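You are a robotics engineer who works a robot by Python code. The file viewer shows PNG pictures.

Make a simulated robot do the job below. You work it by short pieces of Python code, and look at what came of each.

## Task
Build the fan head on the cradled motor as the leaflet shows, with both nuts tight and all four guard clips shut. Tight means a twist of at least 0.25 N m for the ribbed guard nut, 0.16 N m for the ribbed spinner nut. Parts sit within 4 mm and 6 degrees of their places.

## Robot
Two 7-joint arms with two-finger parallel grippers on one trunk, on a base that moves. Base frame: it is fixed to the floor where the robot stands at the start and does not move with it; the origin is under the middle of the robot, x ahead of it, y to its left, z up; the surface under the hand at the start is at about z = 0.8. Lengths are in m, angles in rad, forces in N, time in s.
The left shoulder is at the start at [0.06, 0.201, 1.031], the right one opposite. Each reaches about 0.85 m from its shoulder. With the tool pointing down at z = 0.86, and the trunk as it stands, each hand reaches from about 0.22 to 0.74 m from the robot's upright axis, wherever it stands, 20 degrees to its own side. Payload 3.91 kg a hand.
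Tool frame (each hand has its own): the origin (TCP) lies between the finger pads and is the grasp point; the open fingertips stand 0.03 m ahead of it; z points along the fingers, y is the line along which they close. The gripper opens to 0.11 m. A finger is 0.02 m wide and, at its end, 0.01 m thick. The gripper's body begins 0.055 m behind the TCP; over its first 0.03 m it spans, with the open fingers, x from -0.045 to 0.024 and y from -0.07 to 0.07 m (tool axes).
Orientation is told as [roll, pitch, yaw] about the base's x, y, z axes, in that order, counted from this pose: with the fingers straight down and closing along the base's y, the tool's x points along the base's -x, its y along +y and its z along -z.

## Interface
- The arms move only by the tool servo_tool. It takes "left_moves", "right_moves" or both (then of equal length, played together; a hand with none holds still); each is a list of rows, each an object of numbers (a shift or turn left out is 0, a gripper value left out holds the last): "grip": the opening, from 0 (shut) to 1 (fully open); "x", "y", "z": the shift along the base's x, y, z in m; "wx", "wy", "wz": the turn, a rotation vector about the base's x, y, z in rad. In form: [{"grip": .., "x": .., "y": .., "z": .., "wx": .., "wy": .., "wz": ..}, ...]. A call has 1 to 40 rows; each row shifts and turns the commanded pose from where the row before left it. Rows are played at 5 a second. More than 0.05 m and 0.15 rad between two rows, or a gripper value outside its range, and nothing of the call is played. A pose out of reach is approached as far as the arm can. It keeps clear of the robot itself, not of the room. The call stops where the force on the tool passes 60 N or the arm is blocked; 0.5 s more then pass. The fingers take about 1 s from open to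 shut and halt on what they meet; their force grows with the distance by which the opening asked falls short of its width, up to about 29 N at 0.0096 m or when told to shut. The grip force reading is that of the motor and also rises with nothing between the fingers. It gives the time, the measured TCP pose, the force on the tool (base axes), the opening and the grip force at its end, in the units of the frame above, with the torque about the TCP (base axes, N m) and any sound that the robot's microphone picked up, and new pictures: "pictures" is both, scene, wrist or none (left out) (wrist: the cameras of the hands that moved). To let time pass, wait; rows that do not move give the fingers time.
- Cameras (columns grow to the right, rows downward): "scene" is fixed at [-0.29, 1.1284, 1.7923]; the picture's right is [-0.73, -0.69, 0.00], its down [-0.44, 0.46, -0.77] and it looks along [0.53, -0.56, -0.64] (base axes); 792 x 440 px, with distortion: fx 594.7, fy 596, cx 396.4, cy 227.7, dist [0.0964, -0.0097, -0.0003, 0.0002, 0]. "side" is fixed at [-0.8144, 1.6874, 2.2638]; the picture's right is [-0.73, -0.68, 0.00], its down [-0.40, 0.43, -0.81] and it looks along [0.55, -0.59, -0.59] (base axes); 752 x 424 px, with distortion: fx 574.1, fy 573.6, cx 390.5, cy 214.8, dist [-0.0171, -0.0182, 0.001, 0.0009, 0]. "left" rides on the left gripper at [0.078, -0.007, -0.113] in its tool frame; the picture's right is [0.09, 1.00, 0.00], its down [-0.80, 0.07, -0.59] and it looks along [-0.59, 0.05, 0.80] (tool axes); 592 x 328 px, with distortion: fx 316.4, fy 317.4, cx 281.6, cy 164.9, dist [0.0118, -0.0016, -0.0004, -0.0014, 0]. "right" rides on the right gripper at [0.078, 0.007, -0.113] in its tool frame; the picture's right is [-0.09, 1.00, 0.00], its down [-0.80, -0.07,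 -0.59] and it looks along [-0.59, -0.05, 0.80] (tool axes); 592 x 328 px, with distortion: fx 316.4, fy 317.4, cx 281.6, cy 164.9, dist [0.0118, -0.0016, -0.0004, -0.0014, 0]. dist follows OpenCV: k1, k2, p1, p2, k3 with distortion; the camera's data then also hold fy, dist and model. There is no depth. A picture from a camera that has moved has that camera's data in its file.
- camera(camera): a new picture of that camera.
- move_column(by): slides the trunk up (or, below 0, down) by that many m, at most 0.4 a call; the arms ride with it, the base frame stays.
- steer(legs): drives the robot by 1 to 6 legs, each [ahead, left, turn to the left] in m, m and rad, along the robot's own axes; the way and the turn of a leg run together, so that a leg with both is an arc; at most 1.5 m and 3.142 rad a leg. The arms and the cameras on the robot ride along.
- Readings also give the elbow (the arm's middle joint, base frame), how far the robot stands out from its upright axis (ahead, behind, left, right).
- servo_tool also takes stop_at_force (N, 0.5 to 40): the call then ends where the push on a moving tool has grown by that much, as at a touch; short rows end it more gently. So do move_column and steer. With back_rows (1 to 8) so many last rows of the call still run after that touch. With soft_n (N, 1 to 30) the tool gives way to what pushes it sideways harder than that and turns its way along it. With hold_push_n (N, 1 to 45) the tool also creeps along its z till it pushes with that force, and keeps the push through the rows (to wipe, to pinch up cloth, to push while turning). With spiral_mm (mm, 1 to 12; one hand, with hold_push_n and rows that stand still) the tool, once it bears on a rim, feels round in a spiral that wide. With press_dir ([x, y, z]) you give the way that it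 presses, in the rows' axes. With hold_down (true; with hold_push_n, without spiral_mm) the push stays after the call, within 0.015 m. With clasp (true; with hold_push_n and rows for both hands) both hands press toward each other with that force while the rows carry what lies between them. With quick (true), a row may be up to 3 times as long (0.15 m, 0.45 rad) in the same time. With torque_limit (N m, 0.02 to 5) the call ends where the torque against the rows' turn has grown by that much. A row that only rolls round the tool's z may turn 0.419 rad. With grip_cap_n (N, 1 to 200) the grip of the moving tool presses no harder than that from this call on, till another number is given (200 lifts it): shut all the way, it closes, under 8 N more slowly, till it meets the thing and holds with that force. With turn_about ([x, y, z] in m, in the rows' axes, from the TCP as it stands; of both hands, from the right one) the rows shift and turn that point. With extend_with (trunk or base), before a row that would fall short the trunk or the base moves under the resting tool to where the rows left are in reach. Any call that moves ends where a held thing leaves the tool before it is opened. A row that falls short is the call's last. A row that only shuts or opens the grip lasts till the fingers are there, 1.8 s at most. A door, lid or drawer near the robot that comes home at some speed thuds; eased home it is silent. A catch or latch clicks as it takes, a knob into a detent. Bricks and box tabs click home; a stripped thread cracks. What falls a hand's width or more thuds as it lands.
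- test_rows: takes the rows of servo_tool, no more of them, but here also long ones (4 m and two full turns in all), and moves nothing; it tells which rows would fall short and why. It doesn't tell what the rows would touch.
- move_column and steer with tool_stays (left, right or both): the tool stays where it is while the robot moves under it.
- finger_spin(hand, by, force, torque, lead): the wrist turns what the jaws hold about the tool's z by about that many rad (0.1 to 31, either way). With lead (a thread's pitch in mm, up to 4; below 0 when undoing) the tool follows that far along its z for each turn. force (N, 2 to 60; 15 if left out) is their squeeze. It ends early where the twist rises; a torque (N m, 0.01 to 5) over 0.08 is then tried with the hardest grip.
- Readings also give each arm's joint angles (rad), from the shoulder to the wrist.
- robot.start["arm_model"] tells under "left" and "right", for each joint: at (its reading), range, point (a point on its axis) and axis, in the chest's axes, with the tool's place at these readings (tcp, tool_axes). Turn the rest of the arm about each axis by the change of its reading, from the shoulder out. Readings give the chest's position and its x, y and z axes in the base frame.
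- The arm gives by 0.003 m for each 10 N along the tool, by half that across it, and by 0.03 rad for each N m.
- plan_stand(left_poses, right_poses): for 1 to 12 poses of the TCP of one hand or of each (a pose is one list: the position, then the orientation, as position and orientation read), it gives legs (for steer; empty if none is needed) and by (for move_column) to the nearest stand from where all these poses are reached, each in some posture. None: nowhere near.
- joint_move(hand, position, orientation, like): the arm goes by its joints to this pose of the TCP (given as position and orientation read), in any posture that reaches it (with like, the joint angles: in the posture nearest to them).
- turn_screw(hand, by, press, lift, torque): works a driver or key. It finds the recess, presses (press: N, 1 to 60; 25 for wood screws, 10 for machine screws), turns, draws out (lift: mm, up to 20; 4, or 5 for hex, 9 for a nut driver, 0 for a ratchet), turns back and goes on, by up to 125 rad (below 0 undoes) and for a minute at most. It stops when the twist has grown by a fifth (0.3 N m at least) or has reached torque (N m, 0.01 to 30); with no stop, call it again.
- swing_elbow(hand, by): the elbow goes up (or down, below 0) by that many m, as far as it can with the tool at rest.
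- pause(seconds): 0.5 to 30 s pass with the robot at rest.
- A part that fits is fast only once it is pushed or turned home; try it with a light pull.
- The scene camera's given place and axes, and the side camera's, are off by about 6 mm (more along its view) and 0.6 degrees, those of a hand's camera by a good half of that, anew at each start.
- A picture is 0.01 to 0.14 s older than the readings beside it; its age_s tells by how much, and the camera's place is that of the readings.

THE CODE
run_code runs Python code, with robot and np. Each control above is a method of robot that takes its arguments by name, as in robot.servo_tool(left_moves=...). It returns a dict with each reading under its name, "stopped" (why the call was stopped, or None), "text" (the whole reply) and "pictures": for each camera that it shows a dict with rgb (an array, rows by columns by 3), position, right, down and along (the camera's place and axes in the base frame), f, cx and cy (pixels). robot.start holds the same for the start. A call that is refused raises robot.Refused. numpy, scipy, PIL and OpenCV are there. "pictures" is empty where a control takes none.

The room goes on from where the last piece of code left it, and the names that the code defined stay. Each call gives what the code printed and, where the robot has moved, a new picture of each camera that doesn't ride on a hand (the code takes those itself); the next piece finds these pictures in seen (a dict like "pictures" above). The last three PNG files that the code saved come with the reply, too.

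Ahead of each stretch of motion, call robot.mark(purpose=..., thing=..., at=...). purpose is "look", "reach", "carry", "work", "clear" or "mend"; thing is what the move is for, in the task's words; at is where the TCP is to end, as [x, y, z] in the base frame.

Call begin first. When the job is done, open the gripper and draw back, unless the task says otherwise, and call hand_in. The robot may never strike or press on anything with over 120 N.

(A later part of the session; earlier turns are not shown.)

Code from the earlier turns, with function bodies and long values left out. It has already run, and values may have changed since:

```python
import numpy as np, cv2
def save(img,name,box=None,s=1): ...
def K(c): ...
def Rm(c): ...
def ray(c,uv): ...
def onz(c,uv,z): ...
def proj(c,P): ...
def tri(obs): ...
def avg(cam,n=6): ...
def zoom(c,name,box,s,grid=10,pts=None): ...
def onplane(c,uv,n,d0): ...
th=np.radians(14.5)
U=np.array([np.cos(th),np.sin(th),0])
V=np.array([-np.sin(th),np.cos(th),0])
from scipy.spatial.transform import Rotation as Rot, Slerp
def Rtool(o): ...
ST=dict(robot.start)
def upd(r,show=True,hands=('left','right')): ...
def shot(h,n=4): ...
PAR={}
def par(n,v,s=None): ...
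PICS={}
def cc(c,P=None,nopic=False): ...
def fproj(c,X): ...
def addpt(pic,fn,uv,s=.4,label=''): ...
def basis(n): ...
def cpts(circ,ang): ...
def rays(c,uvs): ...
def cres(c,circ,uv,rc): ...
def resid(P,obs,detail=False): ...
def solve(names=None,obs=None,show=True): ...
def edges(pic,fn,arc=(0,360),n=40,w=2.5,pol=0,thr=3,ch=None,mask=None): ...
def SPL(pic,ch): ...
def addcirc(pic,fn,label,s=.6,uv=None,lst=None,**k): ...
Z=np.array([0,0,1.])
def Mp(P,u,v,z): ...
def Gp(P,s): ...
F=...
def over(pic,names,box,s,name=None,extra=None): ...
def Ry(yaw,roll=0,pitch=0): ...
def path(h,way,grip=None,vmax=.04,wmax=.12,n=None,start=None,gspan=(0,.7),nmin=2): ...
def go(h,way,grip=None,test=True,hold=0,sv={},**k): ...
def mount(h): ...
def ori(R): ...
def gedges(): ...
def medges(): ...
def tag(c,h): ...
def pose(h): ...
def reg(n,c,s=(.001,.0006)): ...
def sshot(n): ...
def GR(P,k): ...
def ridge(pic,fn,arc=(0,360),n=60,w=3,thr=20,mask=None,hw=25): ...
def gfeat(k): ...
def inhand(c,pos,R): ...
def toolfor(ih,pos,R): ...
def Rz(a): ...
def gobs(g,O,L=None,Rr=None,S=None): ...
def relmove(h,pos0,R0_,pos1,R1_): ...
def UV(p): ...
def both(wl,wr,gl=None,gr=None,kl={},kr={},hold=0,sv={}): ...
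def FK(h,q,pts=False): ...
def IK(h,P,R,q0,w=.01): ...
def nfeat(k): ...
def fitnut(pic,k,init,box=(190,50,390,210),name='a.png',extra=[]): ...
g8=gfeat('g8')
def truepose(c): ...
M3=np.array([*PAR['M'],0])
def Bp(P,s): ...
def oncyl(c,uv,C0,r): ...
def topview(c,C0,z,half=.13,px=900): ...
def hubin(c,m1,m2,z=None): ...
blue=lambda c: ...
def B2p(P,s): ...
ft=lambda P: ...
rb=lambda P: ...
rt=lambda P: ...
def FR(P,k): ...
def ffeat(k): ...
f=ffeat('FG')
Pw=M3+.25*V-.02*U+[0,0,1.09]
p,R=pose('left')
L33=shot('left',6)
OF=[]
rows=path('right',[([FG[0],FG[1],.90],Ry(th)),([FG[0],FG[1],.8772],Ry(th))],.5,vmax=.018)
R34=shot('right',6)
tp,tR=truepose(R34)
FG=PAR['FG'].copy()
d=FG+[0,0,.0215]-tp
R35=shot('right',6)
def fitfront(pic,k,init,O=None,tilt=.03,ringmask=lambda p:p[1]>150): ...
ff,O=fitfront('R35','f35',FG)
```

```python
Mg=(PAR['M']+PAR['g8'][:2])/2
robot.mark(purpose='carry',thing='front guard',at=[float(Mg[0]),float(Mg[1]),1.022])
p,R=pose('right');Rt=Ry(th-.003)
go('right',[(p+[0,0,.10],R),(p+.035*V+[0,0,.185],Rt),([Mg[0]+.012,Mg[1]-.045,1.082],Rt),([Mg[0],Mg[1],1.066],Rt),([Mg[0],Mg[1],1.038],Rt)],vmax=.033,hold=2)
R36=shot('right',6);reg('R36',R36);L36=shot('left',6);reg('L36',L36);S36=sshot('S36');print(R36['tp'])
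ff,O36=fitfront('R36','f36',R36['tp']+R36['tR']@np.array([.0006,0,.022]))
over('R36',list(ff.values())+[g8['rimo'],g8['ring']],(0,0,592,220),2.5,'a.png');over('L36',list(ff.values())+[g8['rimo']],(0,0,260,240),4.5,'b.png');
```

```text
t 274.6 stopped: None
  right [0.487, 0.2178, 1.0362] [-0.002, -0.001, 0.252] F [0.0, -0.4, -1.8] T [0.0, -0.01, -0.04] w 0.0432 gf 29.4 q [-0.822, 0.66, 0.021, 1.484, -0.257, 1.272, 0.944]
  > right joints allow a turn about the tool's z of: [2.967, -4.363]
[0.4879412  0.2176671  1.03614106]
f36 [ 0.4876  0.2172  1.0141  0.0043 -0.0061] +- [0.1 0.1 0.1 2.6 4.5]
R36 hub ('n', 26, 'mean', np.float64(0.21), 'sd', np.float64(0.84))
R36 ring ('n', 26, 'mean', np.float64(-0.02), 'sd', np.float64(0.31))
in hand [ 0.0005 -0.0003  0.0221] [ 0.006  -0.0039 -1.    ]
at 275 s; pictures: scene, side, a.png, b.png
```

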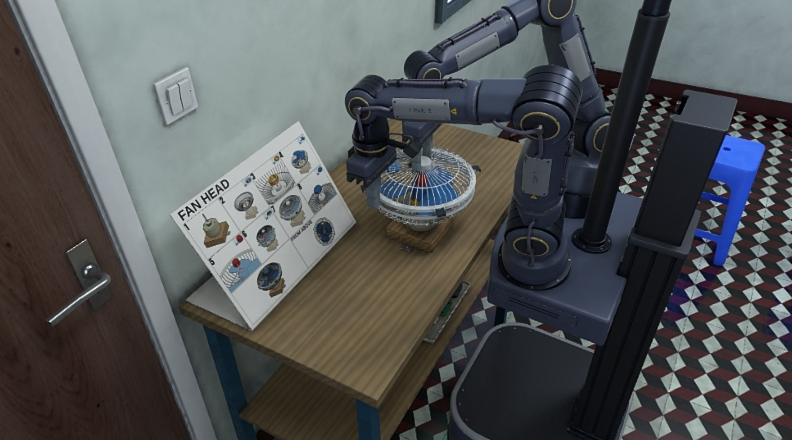

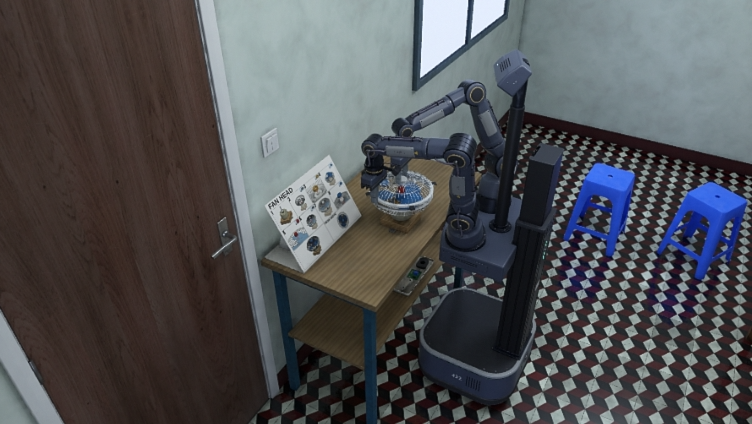

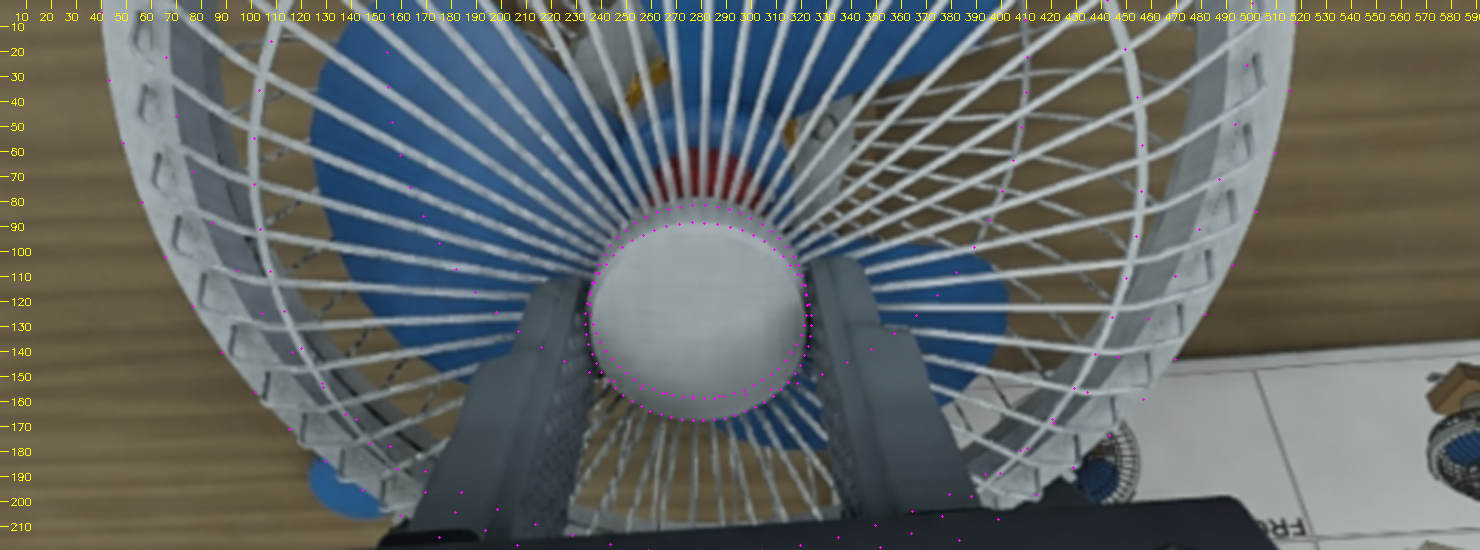

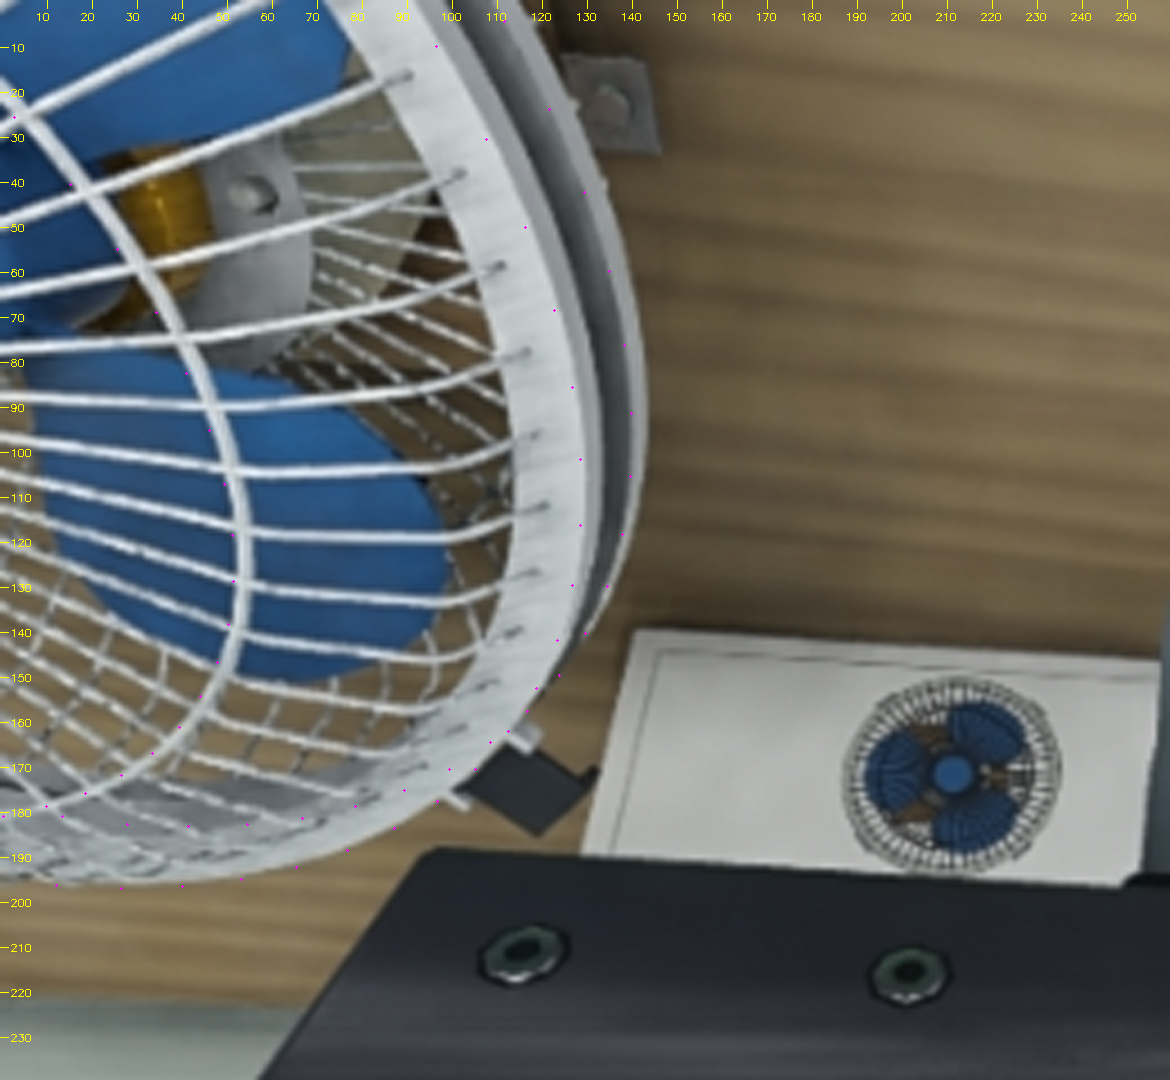

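```python
O=list(O36)
addcirc('L36',ff['ring'],'ring',uv=ridge('L36',ff['ring'],thr=12,w=3,n=120,mask=lambda p:p[1]>175),s=.5,lst=O)
addcirc('L36',ff['rim'],'rim',pol=-1,arc=(20,48),n=10,thr=25,w=2.5,lst=O,s=.7)
addcirc('R36',ff['rim'],'rim',pol=-1,arc=(75,125),n=12,thr=25,w=3,lst=O,s=.9);addcirc('R36',ff['rim'],'rim2',pol=-1,arc=(265,310),n=12,thr=25,w=3,lst=O,s=.9)
addcirc('R36',g8['ring'],'gring',uv=ridge('R36',g8['ring'],thr=8,w=2,arc=(75,125),n=20),s=.6,lst=O)
O+=[('pt','L36',F['pinL'],np.array([54.2,42.5]),.7,'pin')]
solve(['f36','pic_R36','pic_L36'],O);resid(PAR,O,True)
n=FR(PAR,'f36');rimc=PAR['f36'][:3]-n*.05;print(rimc,Mg,n)
tp,tR=truepose(R36);w=np.cross(n,Z);d=np.r_[Mg,0]-rimc;d=d-np.cross(w,rimc-tp);print(d,w)
rows=[dict(x=float(d[0]),y=float(d[1]),z=-.003,wx=float(w[0]),wy=float(w[1]))]+[dict(z=-.003)]*6
upd(robot.servo_tool(right_moves=rows,stop_at_force=5),hands=('right',))
R37=shot('right',6);reg('R37',R37);L37=shot('left',6);reg('L37',L37);S37=sshot('S37');print(R37['tp'])
zoom(L37,'a.png',(0,0,200,200),5.5);zoom(S37,'b.png',(355,135,495,245),9);
```

```text
f36 [ 0.4875  0.2176  1.0135  0.0023 -0.0031] +- [0.3 0.2 0.4 1.7 2.1]
R36 hub ('n', 26, 'mean', np.float64(0.15), 'sd', np.float64(0.86))
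R36 ring ('n', 26, 'mean', np.float64(-0.09), 'sd', np.float64(0.32))
L36 ring ('n', 29, 'mean', np.float64(-0.03), 'sd', np.float64(0.12))
L36 rim ('n', 10, 'mean', np.float64(0.14), 'sd', np.float64(0.2))
R36 rim ('n', 9, 'mean', np.float64(0.23), 'sd', np.float64(0.09))
R36 rim2 ('n', 12, 'mean', np.float64(0.16), 'sd', np.float64(0.15))
R36 gring ('n', 18, 'mean', np.float64(-0.03), 'sd', np.float64(0.23))
L36 pin [0.1 0.6]
[0.4876483  0.21770002 0.96346045] [0.48697278 0.21886378] [-0.00307661 -0.00234435  0.99999252]
[-4.53546982e-04  1.33290738e-03 -9.63461535e-01] [-0.00234435  0.00307661  0.        ]
t 276.3 stopped: stopped in row 6 (right hand): the force on the tool changed by as much as was asked; the commanded pose now lies on the row's line, as far along as the tool got
  right [0.4875, 0.2196, 1.0245] [0.0, -0.001, 0.252] F [0.0, -0.6, -0.5] T [-0.02, 0.05, -0.01] w 0.0432 gf 29.2 q [-0.82, 0.674, 0.019, 1.504, -0.258, 1.237, 0.948]
  > right joints allow a turn about the tool's z of: [2.967, -4.538]
  > stopped in row 6 (right hand): the force on the tool changed by as much as was asked; the commanded pose now lies on the row's line, as far along as the tool got
[0.48769443 0.21906337 1.02392456]
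at 276 s; pictures: scene, side, a.png, b.png
```

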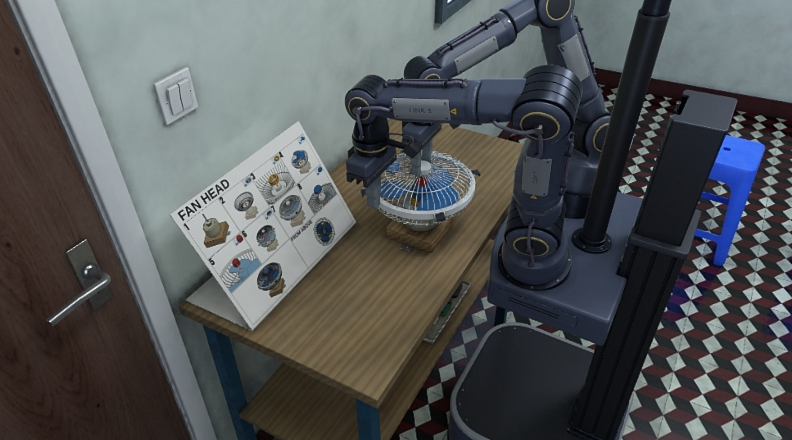

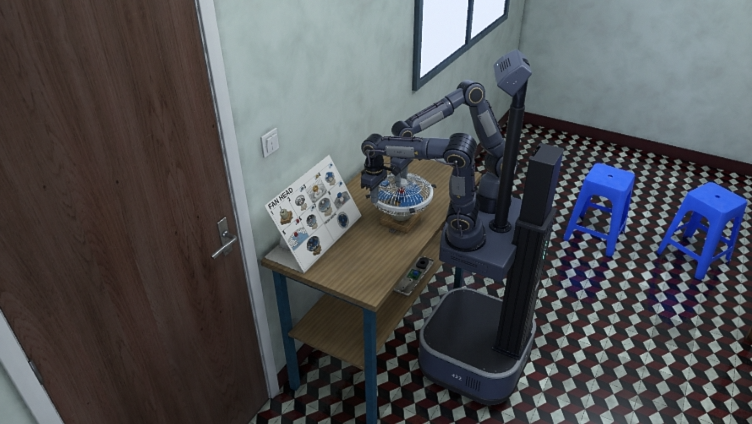

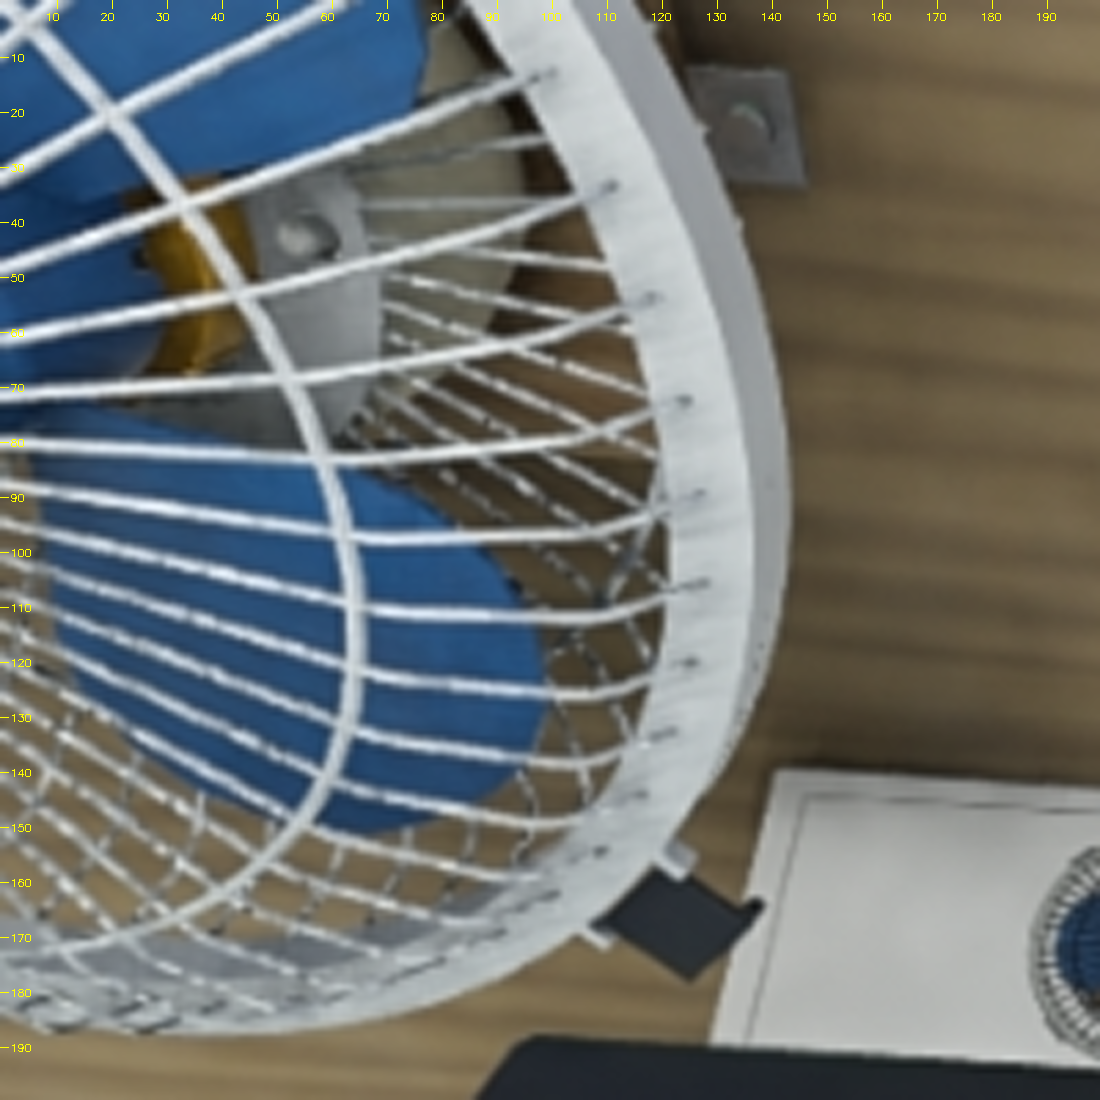

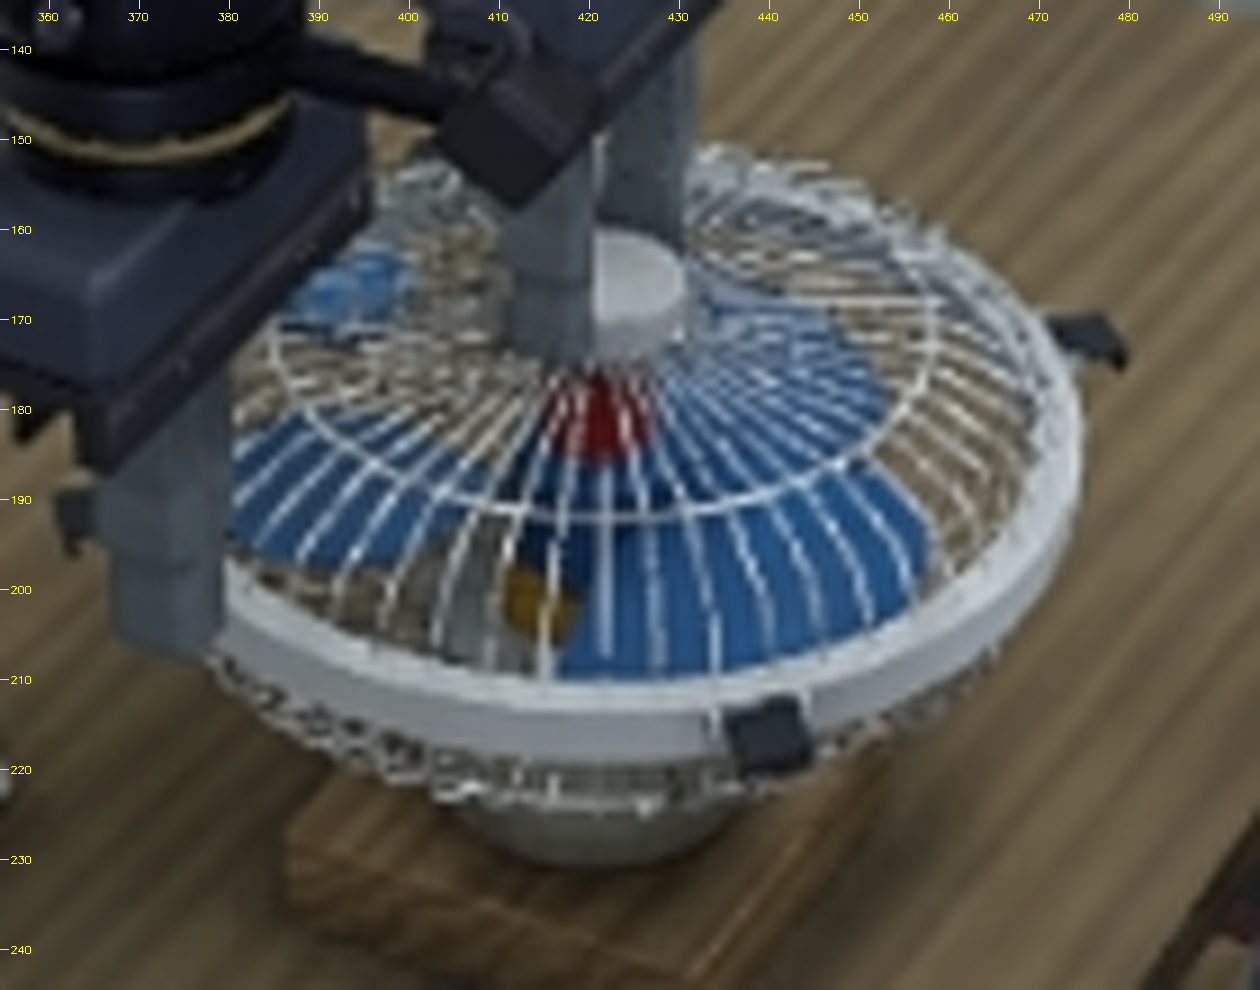

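```python
ff,O=fitfront('R37','f37',R37['tp']+R37['tR']@np.array([.0006,0,.022]))
addcirc('L37',ff['ring'],'ring',uv=ridge('L37',ff['ring'],thr=12,w=3,n=120,mask=lambda p:p[1]>168),s=.5,lst=O)
addcirc('L37',ff['rim'],'rim',pol=-1,arc=(20,48),n=10,thr=25,w=2.5,lst=O,s=.7)
O+=[('pt','L37',F['pinL'],np.array([54.2,42.5]),.7,'pin')]
solve(['f37','pic_R37','pic_L37'],O)
FC=np.r_[PAR['f37'][:2],0]
def rad(a): a=np.radians(a);return np.array([np.cos(a),np.sin(a),0]),np.array([-np.sin(a),np.cos(a),0])
def rz(c,uv,a,off):
    e,t=rad(a);X=onplane(cc(c),uv,t,t@FC+off);return ((X-FC)@e).round(4),X[2].round(4)
im=zoom(L37,None,(95,140,150,190),20,5);save(np.clip(im.astype(float)*1.25,0,255).astype(np.uint8),'a.png')
for nm,uv,off in [('outer top +',(134.3,168.6),.009),('outer top -',(125,178),-.009),('lip +',(138.5,164.3),.009),('inner top +',(119,157.3),.009),('inner top -',(108.5,167.5),-.009),('lug+ outer top',(123.5,159.5),.0095),('lug+ outer bottom',(126.3,155.5),.0115)]:
    print(nm,[rz(L37,uv,a,off) for a in(59.3,59.7)])
for uv in [(134.3,168.6),(125,178),(119,157.3),(108.5,167.5)]:
    for z in(.955,.957):
        d=onz(cc(L37),uv,z)-FC;print(uv,z,np.degrees(np.arctan2(d[1],d[0])).round(1),np.linalg.norm(d[:2]).round(4))
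save(np.hstack([zoom(S37,None,(462,160,487,185),22,5),zoom(S37,None,(427,203,452,228),22,5)]),'b.png')
for nm,uv,off in [('outer top',(479.7,172.6),.009),('lip',(479.3,175.7),.009),('outer top',(477,169.3),-.009)]:
    print(nm,rz(S37,uv,239.5,-off))
```

```text
f37 [ 0.4872  0.2188  1.0018  0.0047 -0.0033] +- [0.1 0.1 0.1 2.6 4.5]
R37 hub ('n', 24, 'mean', np.float64(0.32), 'sd', np.float64(0.79))
R37 ring ('n', 26, 'mean', np.float64(-0.02), 'sd', np.float64(0.3))
in hand [ 0.0005 -0.0002  0.0221] [ 0.0042 -0.0039 -1.    ]
f37 [ 0.4871  0.2189  1.0016  0.0038 -0.0017] +- [0.4 0.4 0.5 2.6 2.4]
outer top + [(np.float64(0.1483), np.float64(0.9565)), (np.float64(0.1482), np.float64(0.9576))]
outer top - [(np.float64(0.1493), np.float64(0.9557)), (np.float64(0.149), np.float64(0.9567))]
lip + [(np.float64(0.1495), np.float64(0.948)), (np.float64(0.1494), np.float64(0.9491))]
inner top + [(np.float64(0.131), np.float64(0.9559)), (np.float64(0.1309), np.float64(0.9569))]
inner top - [(np.float64(0.1311), np.float64(0.9564)), (np.float64(0.1309), np.float64(0.9574))]
lug+ outer top [(np.float64(0.1353), np.float64(0.9554)), (np.float64(0.1352), np.float64(0.9564))]
lug+ outer bottom [(np.float64(0.135), np.float64(0.9507)), (np.float64(0.135), np.float64(0.9518))]
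(134.3, 168.6) 0.955 62.2 0.1488
(134.3, 168.6) 0.957 63.0 0.1485
(125, 178) 0.955 55.6 0.1497
(125, 178) 0.957 56.3 0.1492
(119, 157.3) 0.955 62.9 0.1313
(119, 157.3) 0.957 63.7 0.1312
(108.5, 167.5) 0.955 54.8 0.1317
(108.5, 167.5) 0.957 55.6 0.1313
outer top (np.float64(0.1502), np.float64(0.9565))
lip (np.float64(0.15), np.float64(0.9473))
outer top (np.float64(0.1505), np.float64(0.9546))
at 276 s; pictures: a.png, b.png
```

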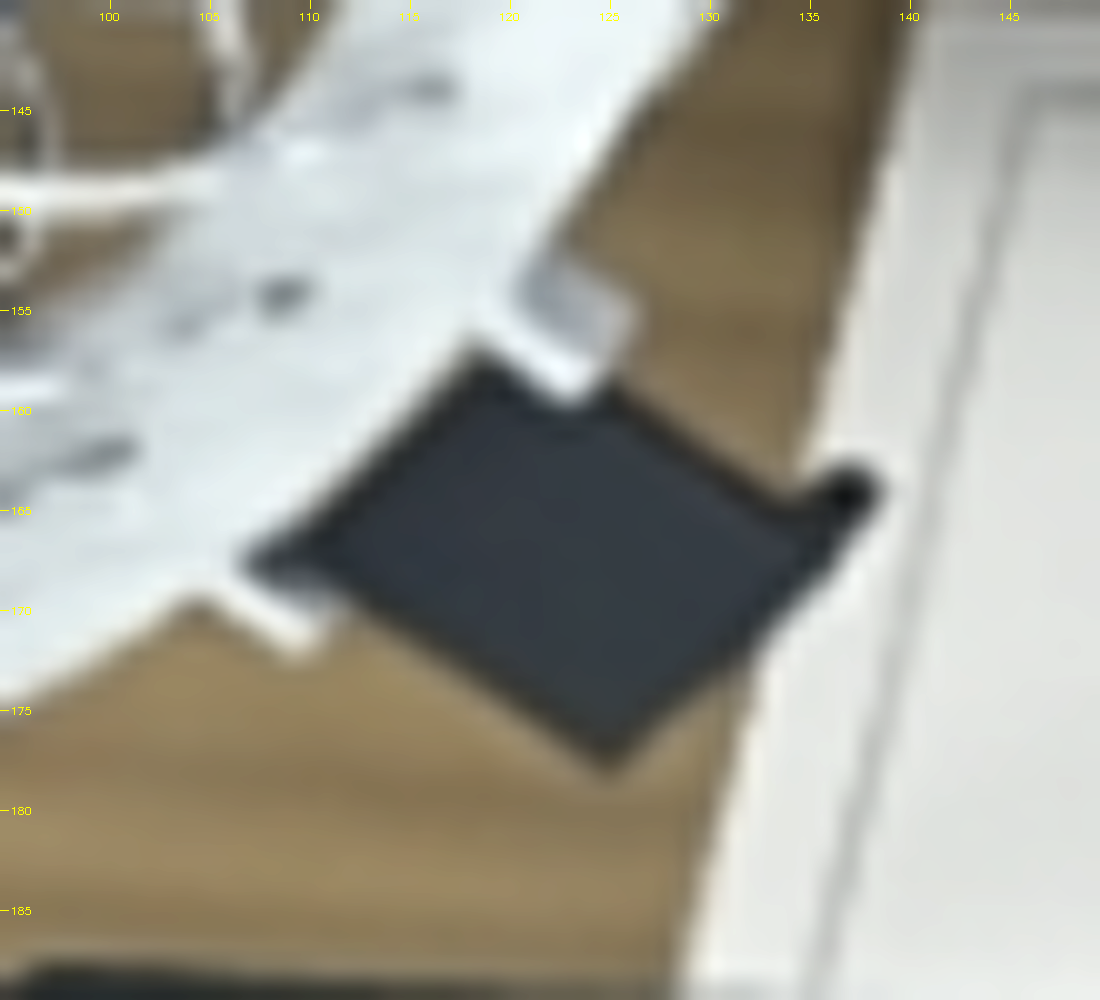

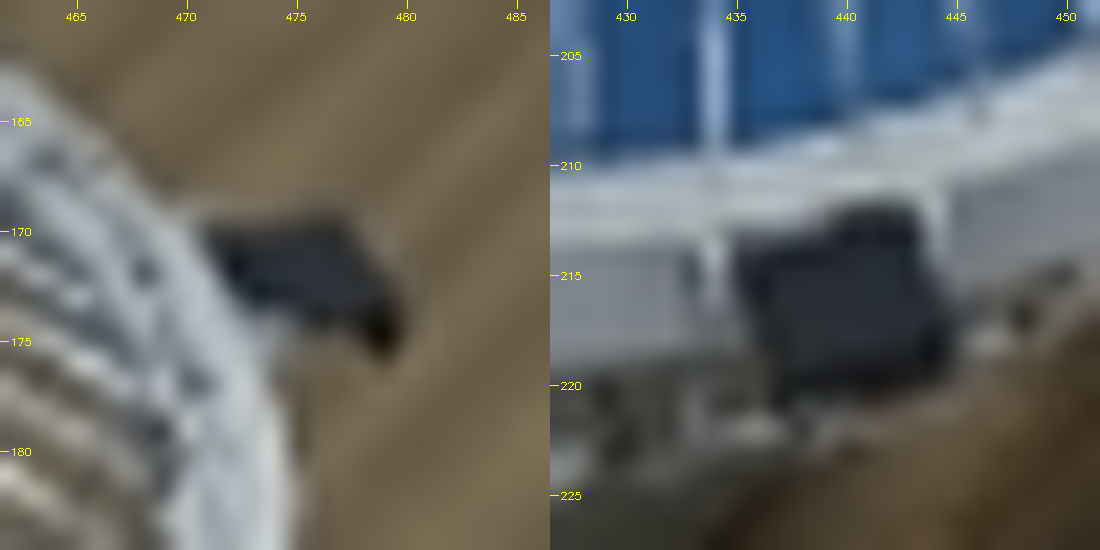

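```python
HG=(.1328,.954)
def edgepose(a,r,z,yaw,lean):
    e,t=rad(a);R=Rot.from_rotvec(t*np.radians(lean)).as_matrix()@Ry(np.radians(yaw))
    ei=Ry(np.radians(yaw)).T@(-e);Et=np.array([.01*round(ei[0]),.01*round(ei[1]),.03])
    return FC+e*r+Z*z-R@Et,R
def arcway(a,yaw,lean,rho=.0122):
    pts=[(HG[0]+rho*np.cos(f),HG[1]-rho*np.sin(f)) for f in np.radians([-12,10,30,48,64,78])]
    pts+=[(.1335,.942),(.1315,.942)]
    return [edgepose(a,r,z,yaw,lean) for r,z in pts]
w0=edgepose(59.5,.1447,.972,-30.5,18)
way=[(w0[0]+[-.01,.02,.035],Ry(-.4,-.2)),w0]
rows=path('left',way,0.,vmax=.03)
w1=edgepose(149.5,.1447,.972,-30.5,12);w1b=edgepose(149.5,.1315,.942,-30.5,12)
rows2=path('left',way+[arcway(59.5,-30.5,18)[-1],w0,edgepose(104.5,.17,.985,-30.5,14),w1,w1b],0.,vmax=.04)
print(len(rows2),robot.test_rows(left_moves=rows2)['text'])
for w_ in (w0,w1b):
    q,e_=IK('left',*w_,np.array(ST['left_joint angles']));print(w_[0].round(3),q.round(2),e_)
```

```text
20 every row is in reach
[0.57  0.36  0.997] [ 0.17  0.59  0.28  1.36 -0.26  1.45 -0.59] 4.915807093117452e-06
[0.36  0.294 0.969] [ 0.01 -0.19  0.13  2.42 -0.27  0.8  -0.51] 6.352526652445e-06
at 276 s; pictures: scene, side
```

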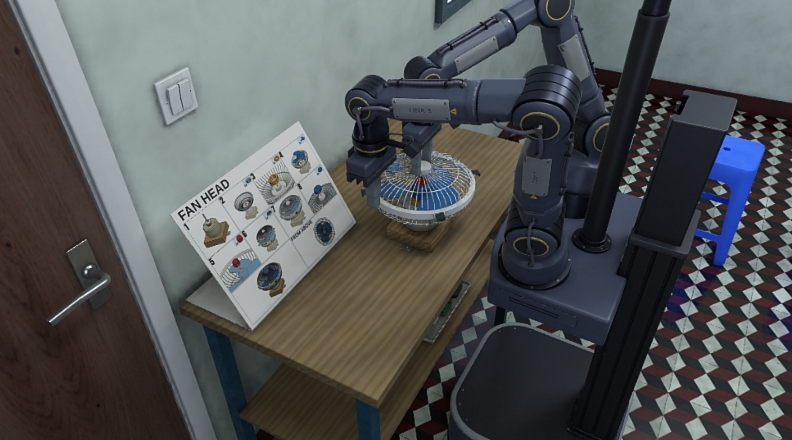

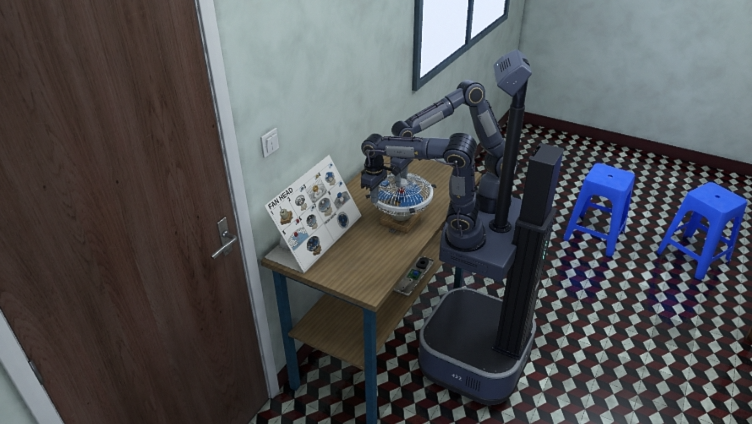

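```python
w0=edgepose(59.5,.1440,.968,-30.5,18)
robot.mark(purpose='reach',thing='guard clip',at=w0[0].tolist())
way=[(w0[0]+[-.02,.018,.04],Rot.from_rotvec(rad(59.5)[1]*.25).as_matrix()@Ry(-.4)),w0]
go('left',way,vmax=.03,hold=1)
L38=shot('left',6);reg('L38',L38);R38=shot('right',3)
e,t=rad(59.5)
def cl(a,off=.009): 
    e,t=rad(a);return [FC+e*r+Z*z+t*off for r,z in[(.131,.956),(.1492,.956),(.1492,.948),HG]]
over('L38',[ff['rim']],(180,50,360,200),7,'a.png',cl(59.5));
```

```text
t 279.4 stopped: None
  left [0.5709, 0.3571, 0.9937] [-0.313, -0.004, -0.533] F [0.1, 0.0, 1.0] T [-0.01, -0.01, 0.01] w 0.0002 gf 23.0 q [0.148, 0.578, 0.25, 1.388, -0.241, 1.421, -0.6]
  > left joints allow a turn about the tool's z of: [2.967, -4.189]
at 279 s; pictures: scene, side, a.png
```

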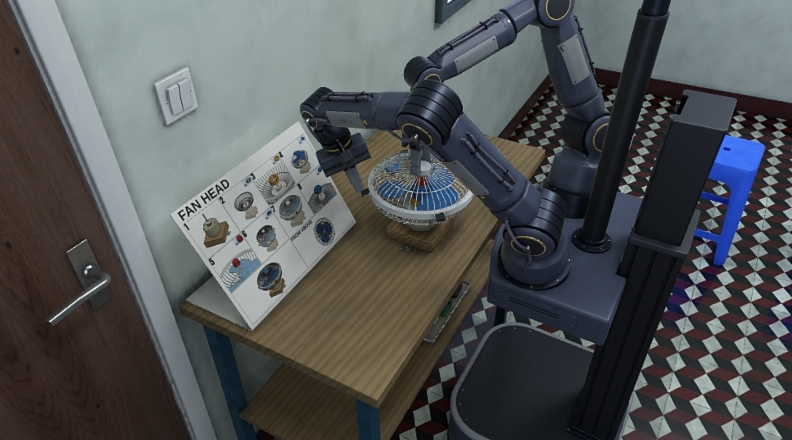

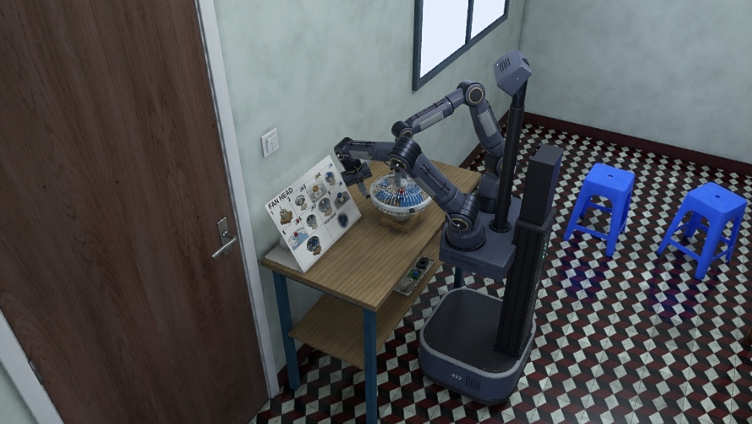

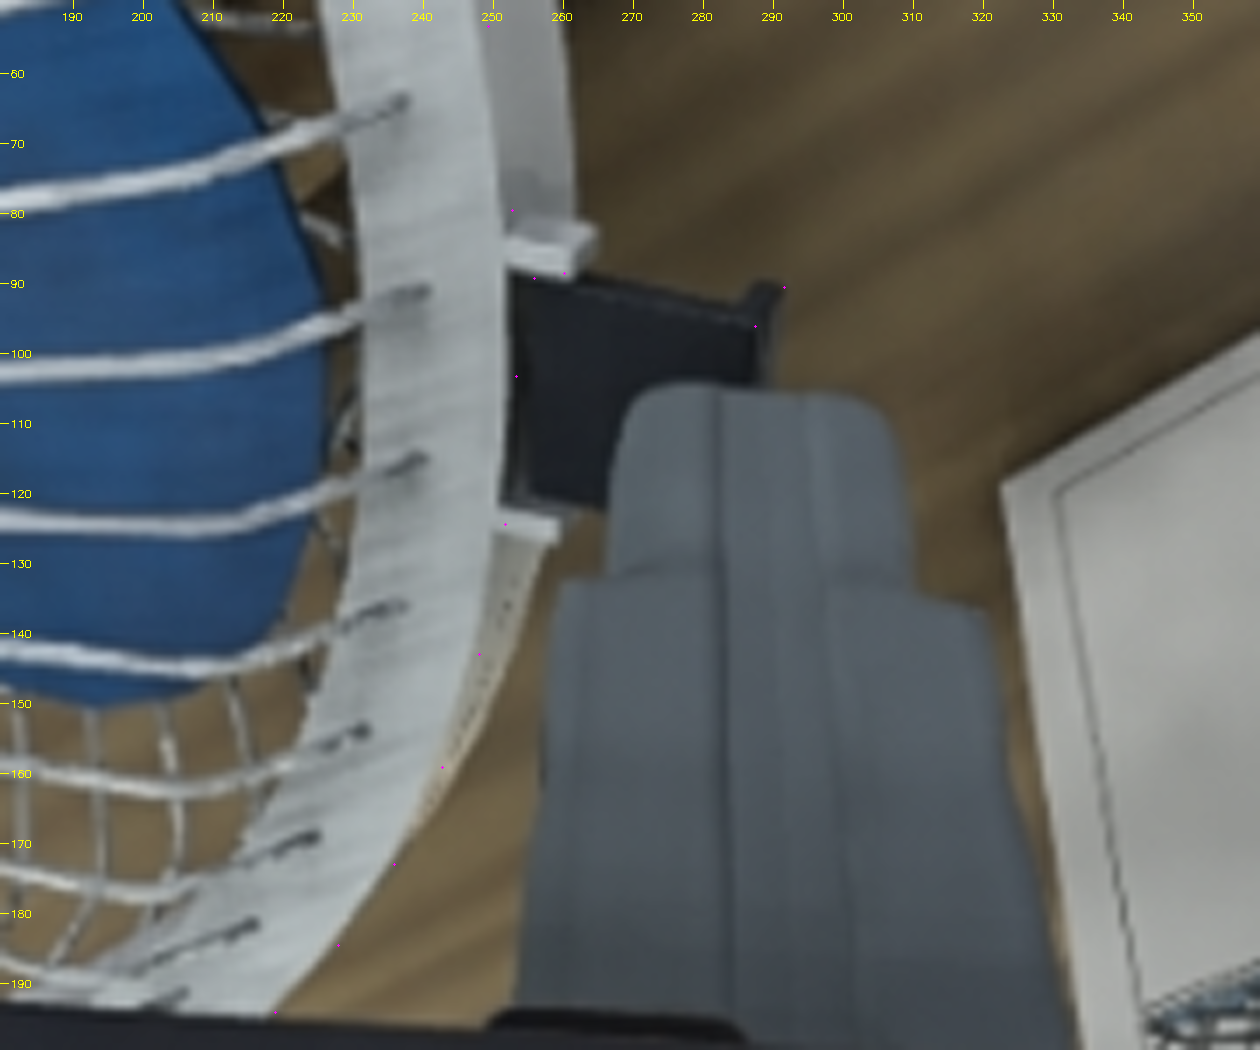

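```python
def arcrows(h,way):
    p,R=pose(h);rows=[]
    for i,(q,Rq) in enumerate(way):
        d=q-p;w=Rot.from_matrix(Rq@R.T).as_rotvec();p,R=q,Rq
        n=max(1,int(np.ceil(np.linalg.norm(d)/.005)))
        rows+=[dict(zip(('x','y','z','wx','wy','wz'),map(float,np.r_[d,w]/n))) for _ in range(n)]
    return rows
def Epos(h,a,yaw):
    p,R=pose(h);e,t=rad(a);ei=Ry(np.radians(yaw)).T@(-e);E=p+R@np.array([.01*round(ei[0]),.01*round(ei[1]),.03])-FC;return np.array([E@e,E@t,E[2]]).round(4)
way=arcway(59.5,-30.5,18);robot.mark(purpose='work',thing='guard clip',at=way[-1][0].tolist())
r=upd(robot.servo_tool(left_moves=arcrows('left',way)+[{'x':0.}],stop_at_force=14))
L39=shot('left',6);reg('L39',L39);print(Epos('left',59.5,-30.5))
over('L39',[ff['rim']],(180,50,360,200),7,'a.png',cl(59.5));
```

```text
t 282.0 stopped: None
  left [0.5618, 0.3491, 0.9665] [-0.308, 0.005, -0.532] F [0.5, 2.4, 0.8] T [0.04, 0.0, 0.01] w 0.0002 gf 23.1 q [0.15, 0.592, 0.239, 1.464, -0.253, 1.335, -0.585]
  right [0.4861, 0.2187, 1.0236] [-0.004, 0.001, 0.254] F [-0.3, -2.0, 0.4] T [-0.03, 0.05, -0.04] w 0.0432 gf 28.8 q [-0.822, 0.672, 0.019, 1.504, -0.258, 1.243, 0.949]
  > left joints allow a turn about the tool's z of: [2.967, -4.189]
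  > heard: click
[0.1321 0.0017 0.9412]
at 282 s; pictures: scene, side, a.png
```

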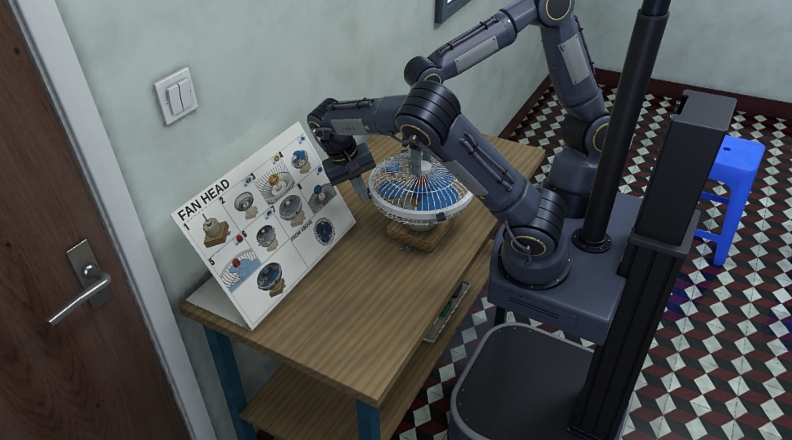

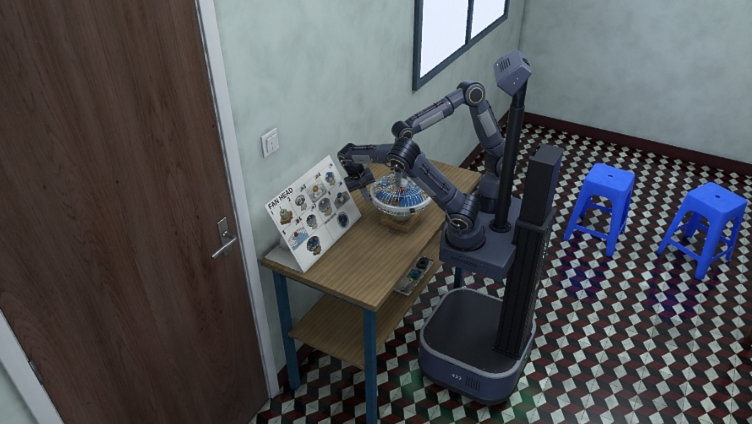

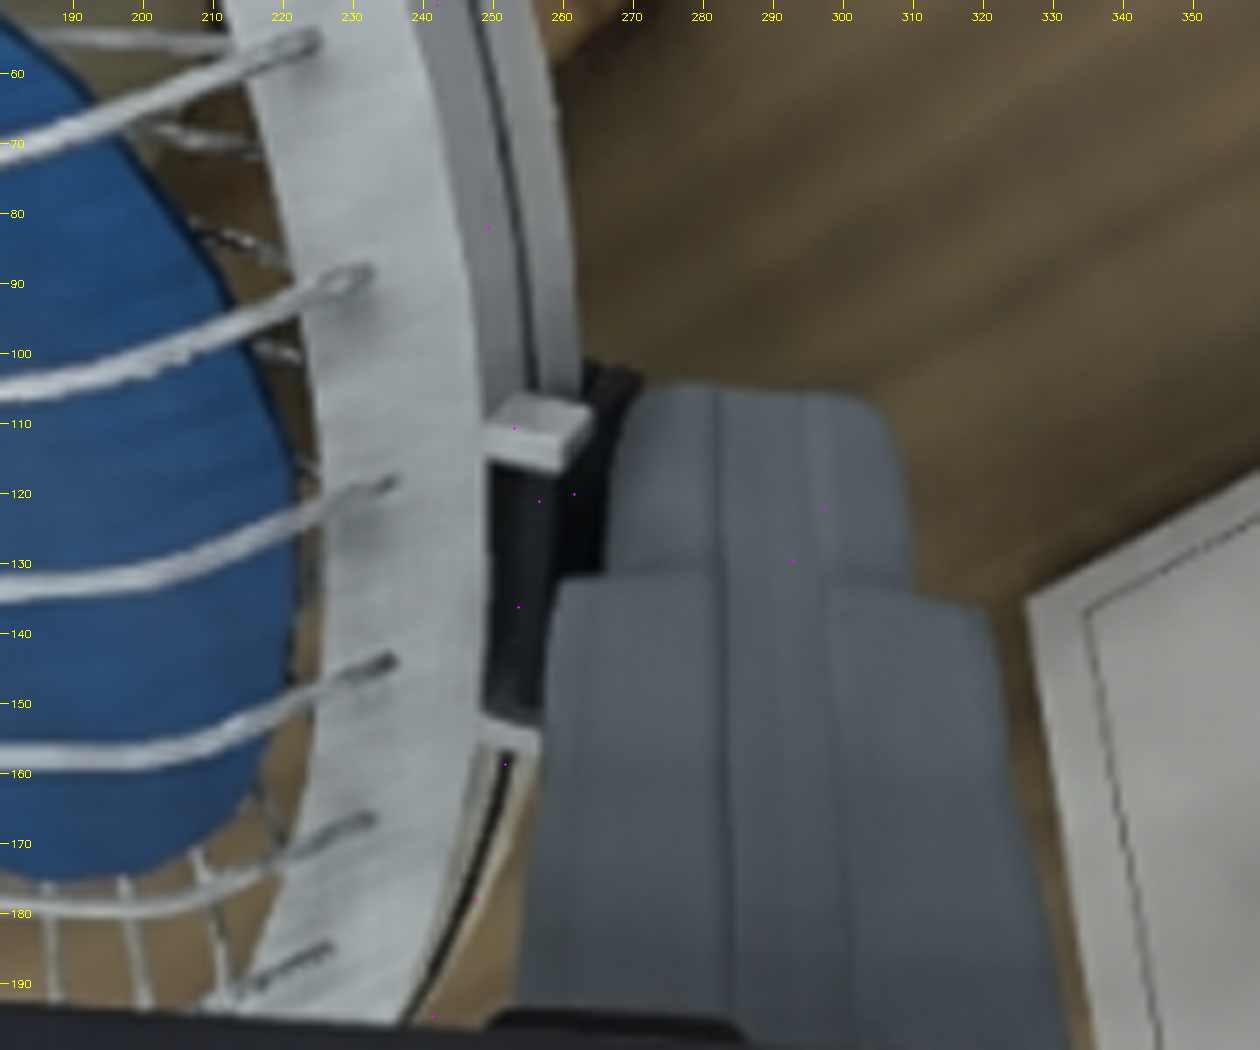

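```python
w1=edgepose(149.5,.1440,.968,-30.5,12);robot.mark(purpose='reach',thing='guard clip',at=w1[0].tolist())
go('left',[edgepose(59.5,.148,.950,-30.5,18),edgepose(59.5,.160,.975,-30.5,18)],vmax=.015)
L40=shot('left',6);reg('L40',L40)
def mid(a,r,z,lean):
    e,t=rad(a);R=Rot.from_rotvec(t*np.radians(lean)).as_matrix()@Ry(np.radians(-30.5));return FC+e*r+Z*z,R
go('left',[mid(85,.18,1.012,14),mid(115,.18,1.015,12),mid(142,.168,1.01,12),w1],vmax=.035,hold=1)
L41=shot('left',6);reg('L41',L41);print(Epos('left',149.5,-30.5),ST['right_contact_force'])
over('L40',[ff['rim'],g8['rimo']],(160,20,340,170),7,'a.png',cl(59.5));over('L41',[ff['rim'],g8['rimo']],(190,40,390,200),6,'b.png',cl(149.5)+cl(149.5,-.009));
```

```text
t 283.5 stopped: None
  left [0.5776, 0.3708, 0.9996] [-0.319, -0.001, -0.532] F [-0.1, -0.2, -0.1] T [-0.01, 0.01, -0.02] w 0.0002 gf 22.2 q [0.155, 0.607, 0.243, 1.311, -0.239, 1.473, -0.627]
  > left joints allow a turn about the tool's z of: [2.793, -4.189]
t 286.0 stopped: None
  left [0.3492, 0.2999, 0.9945] [-0.001, -0.209, -0.529] F [0.6, -0.5, -0.5] T [-0.01, 0.0, -0.01] w 0.0002 gf 22.7 q [0.288, -0.318, 0.344, 2.388, -0.127, 0.916, -0.686]
  > left joints allow a turn about the tool's z of: [2.618, -3.316]
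[ 0.1439 -0.001   0.9676] [-0.1, -0.4, -1.7]
at 286 s; pictures: scene, side, a.png, b.png
```

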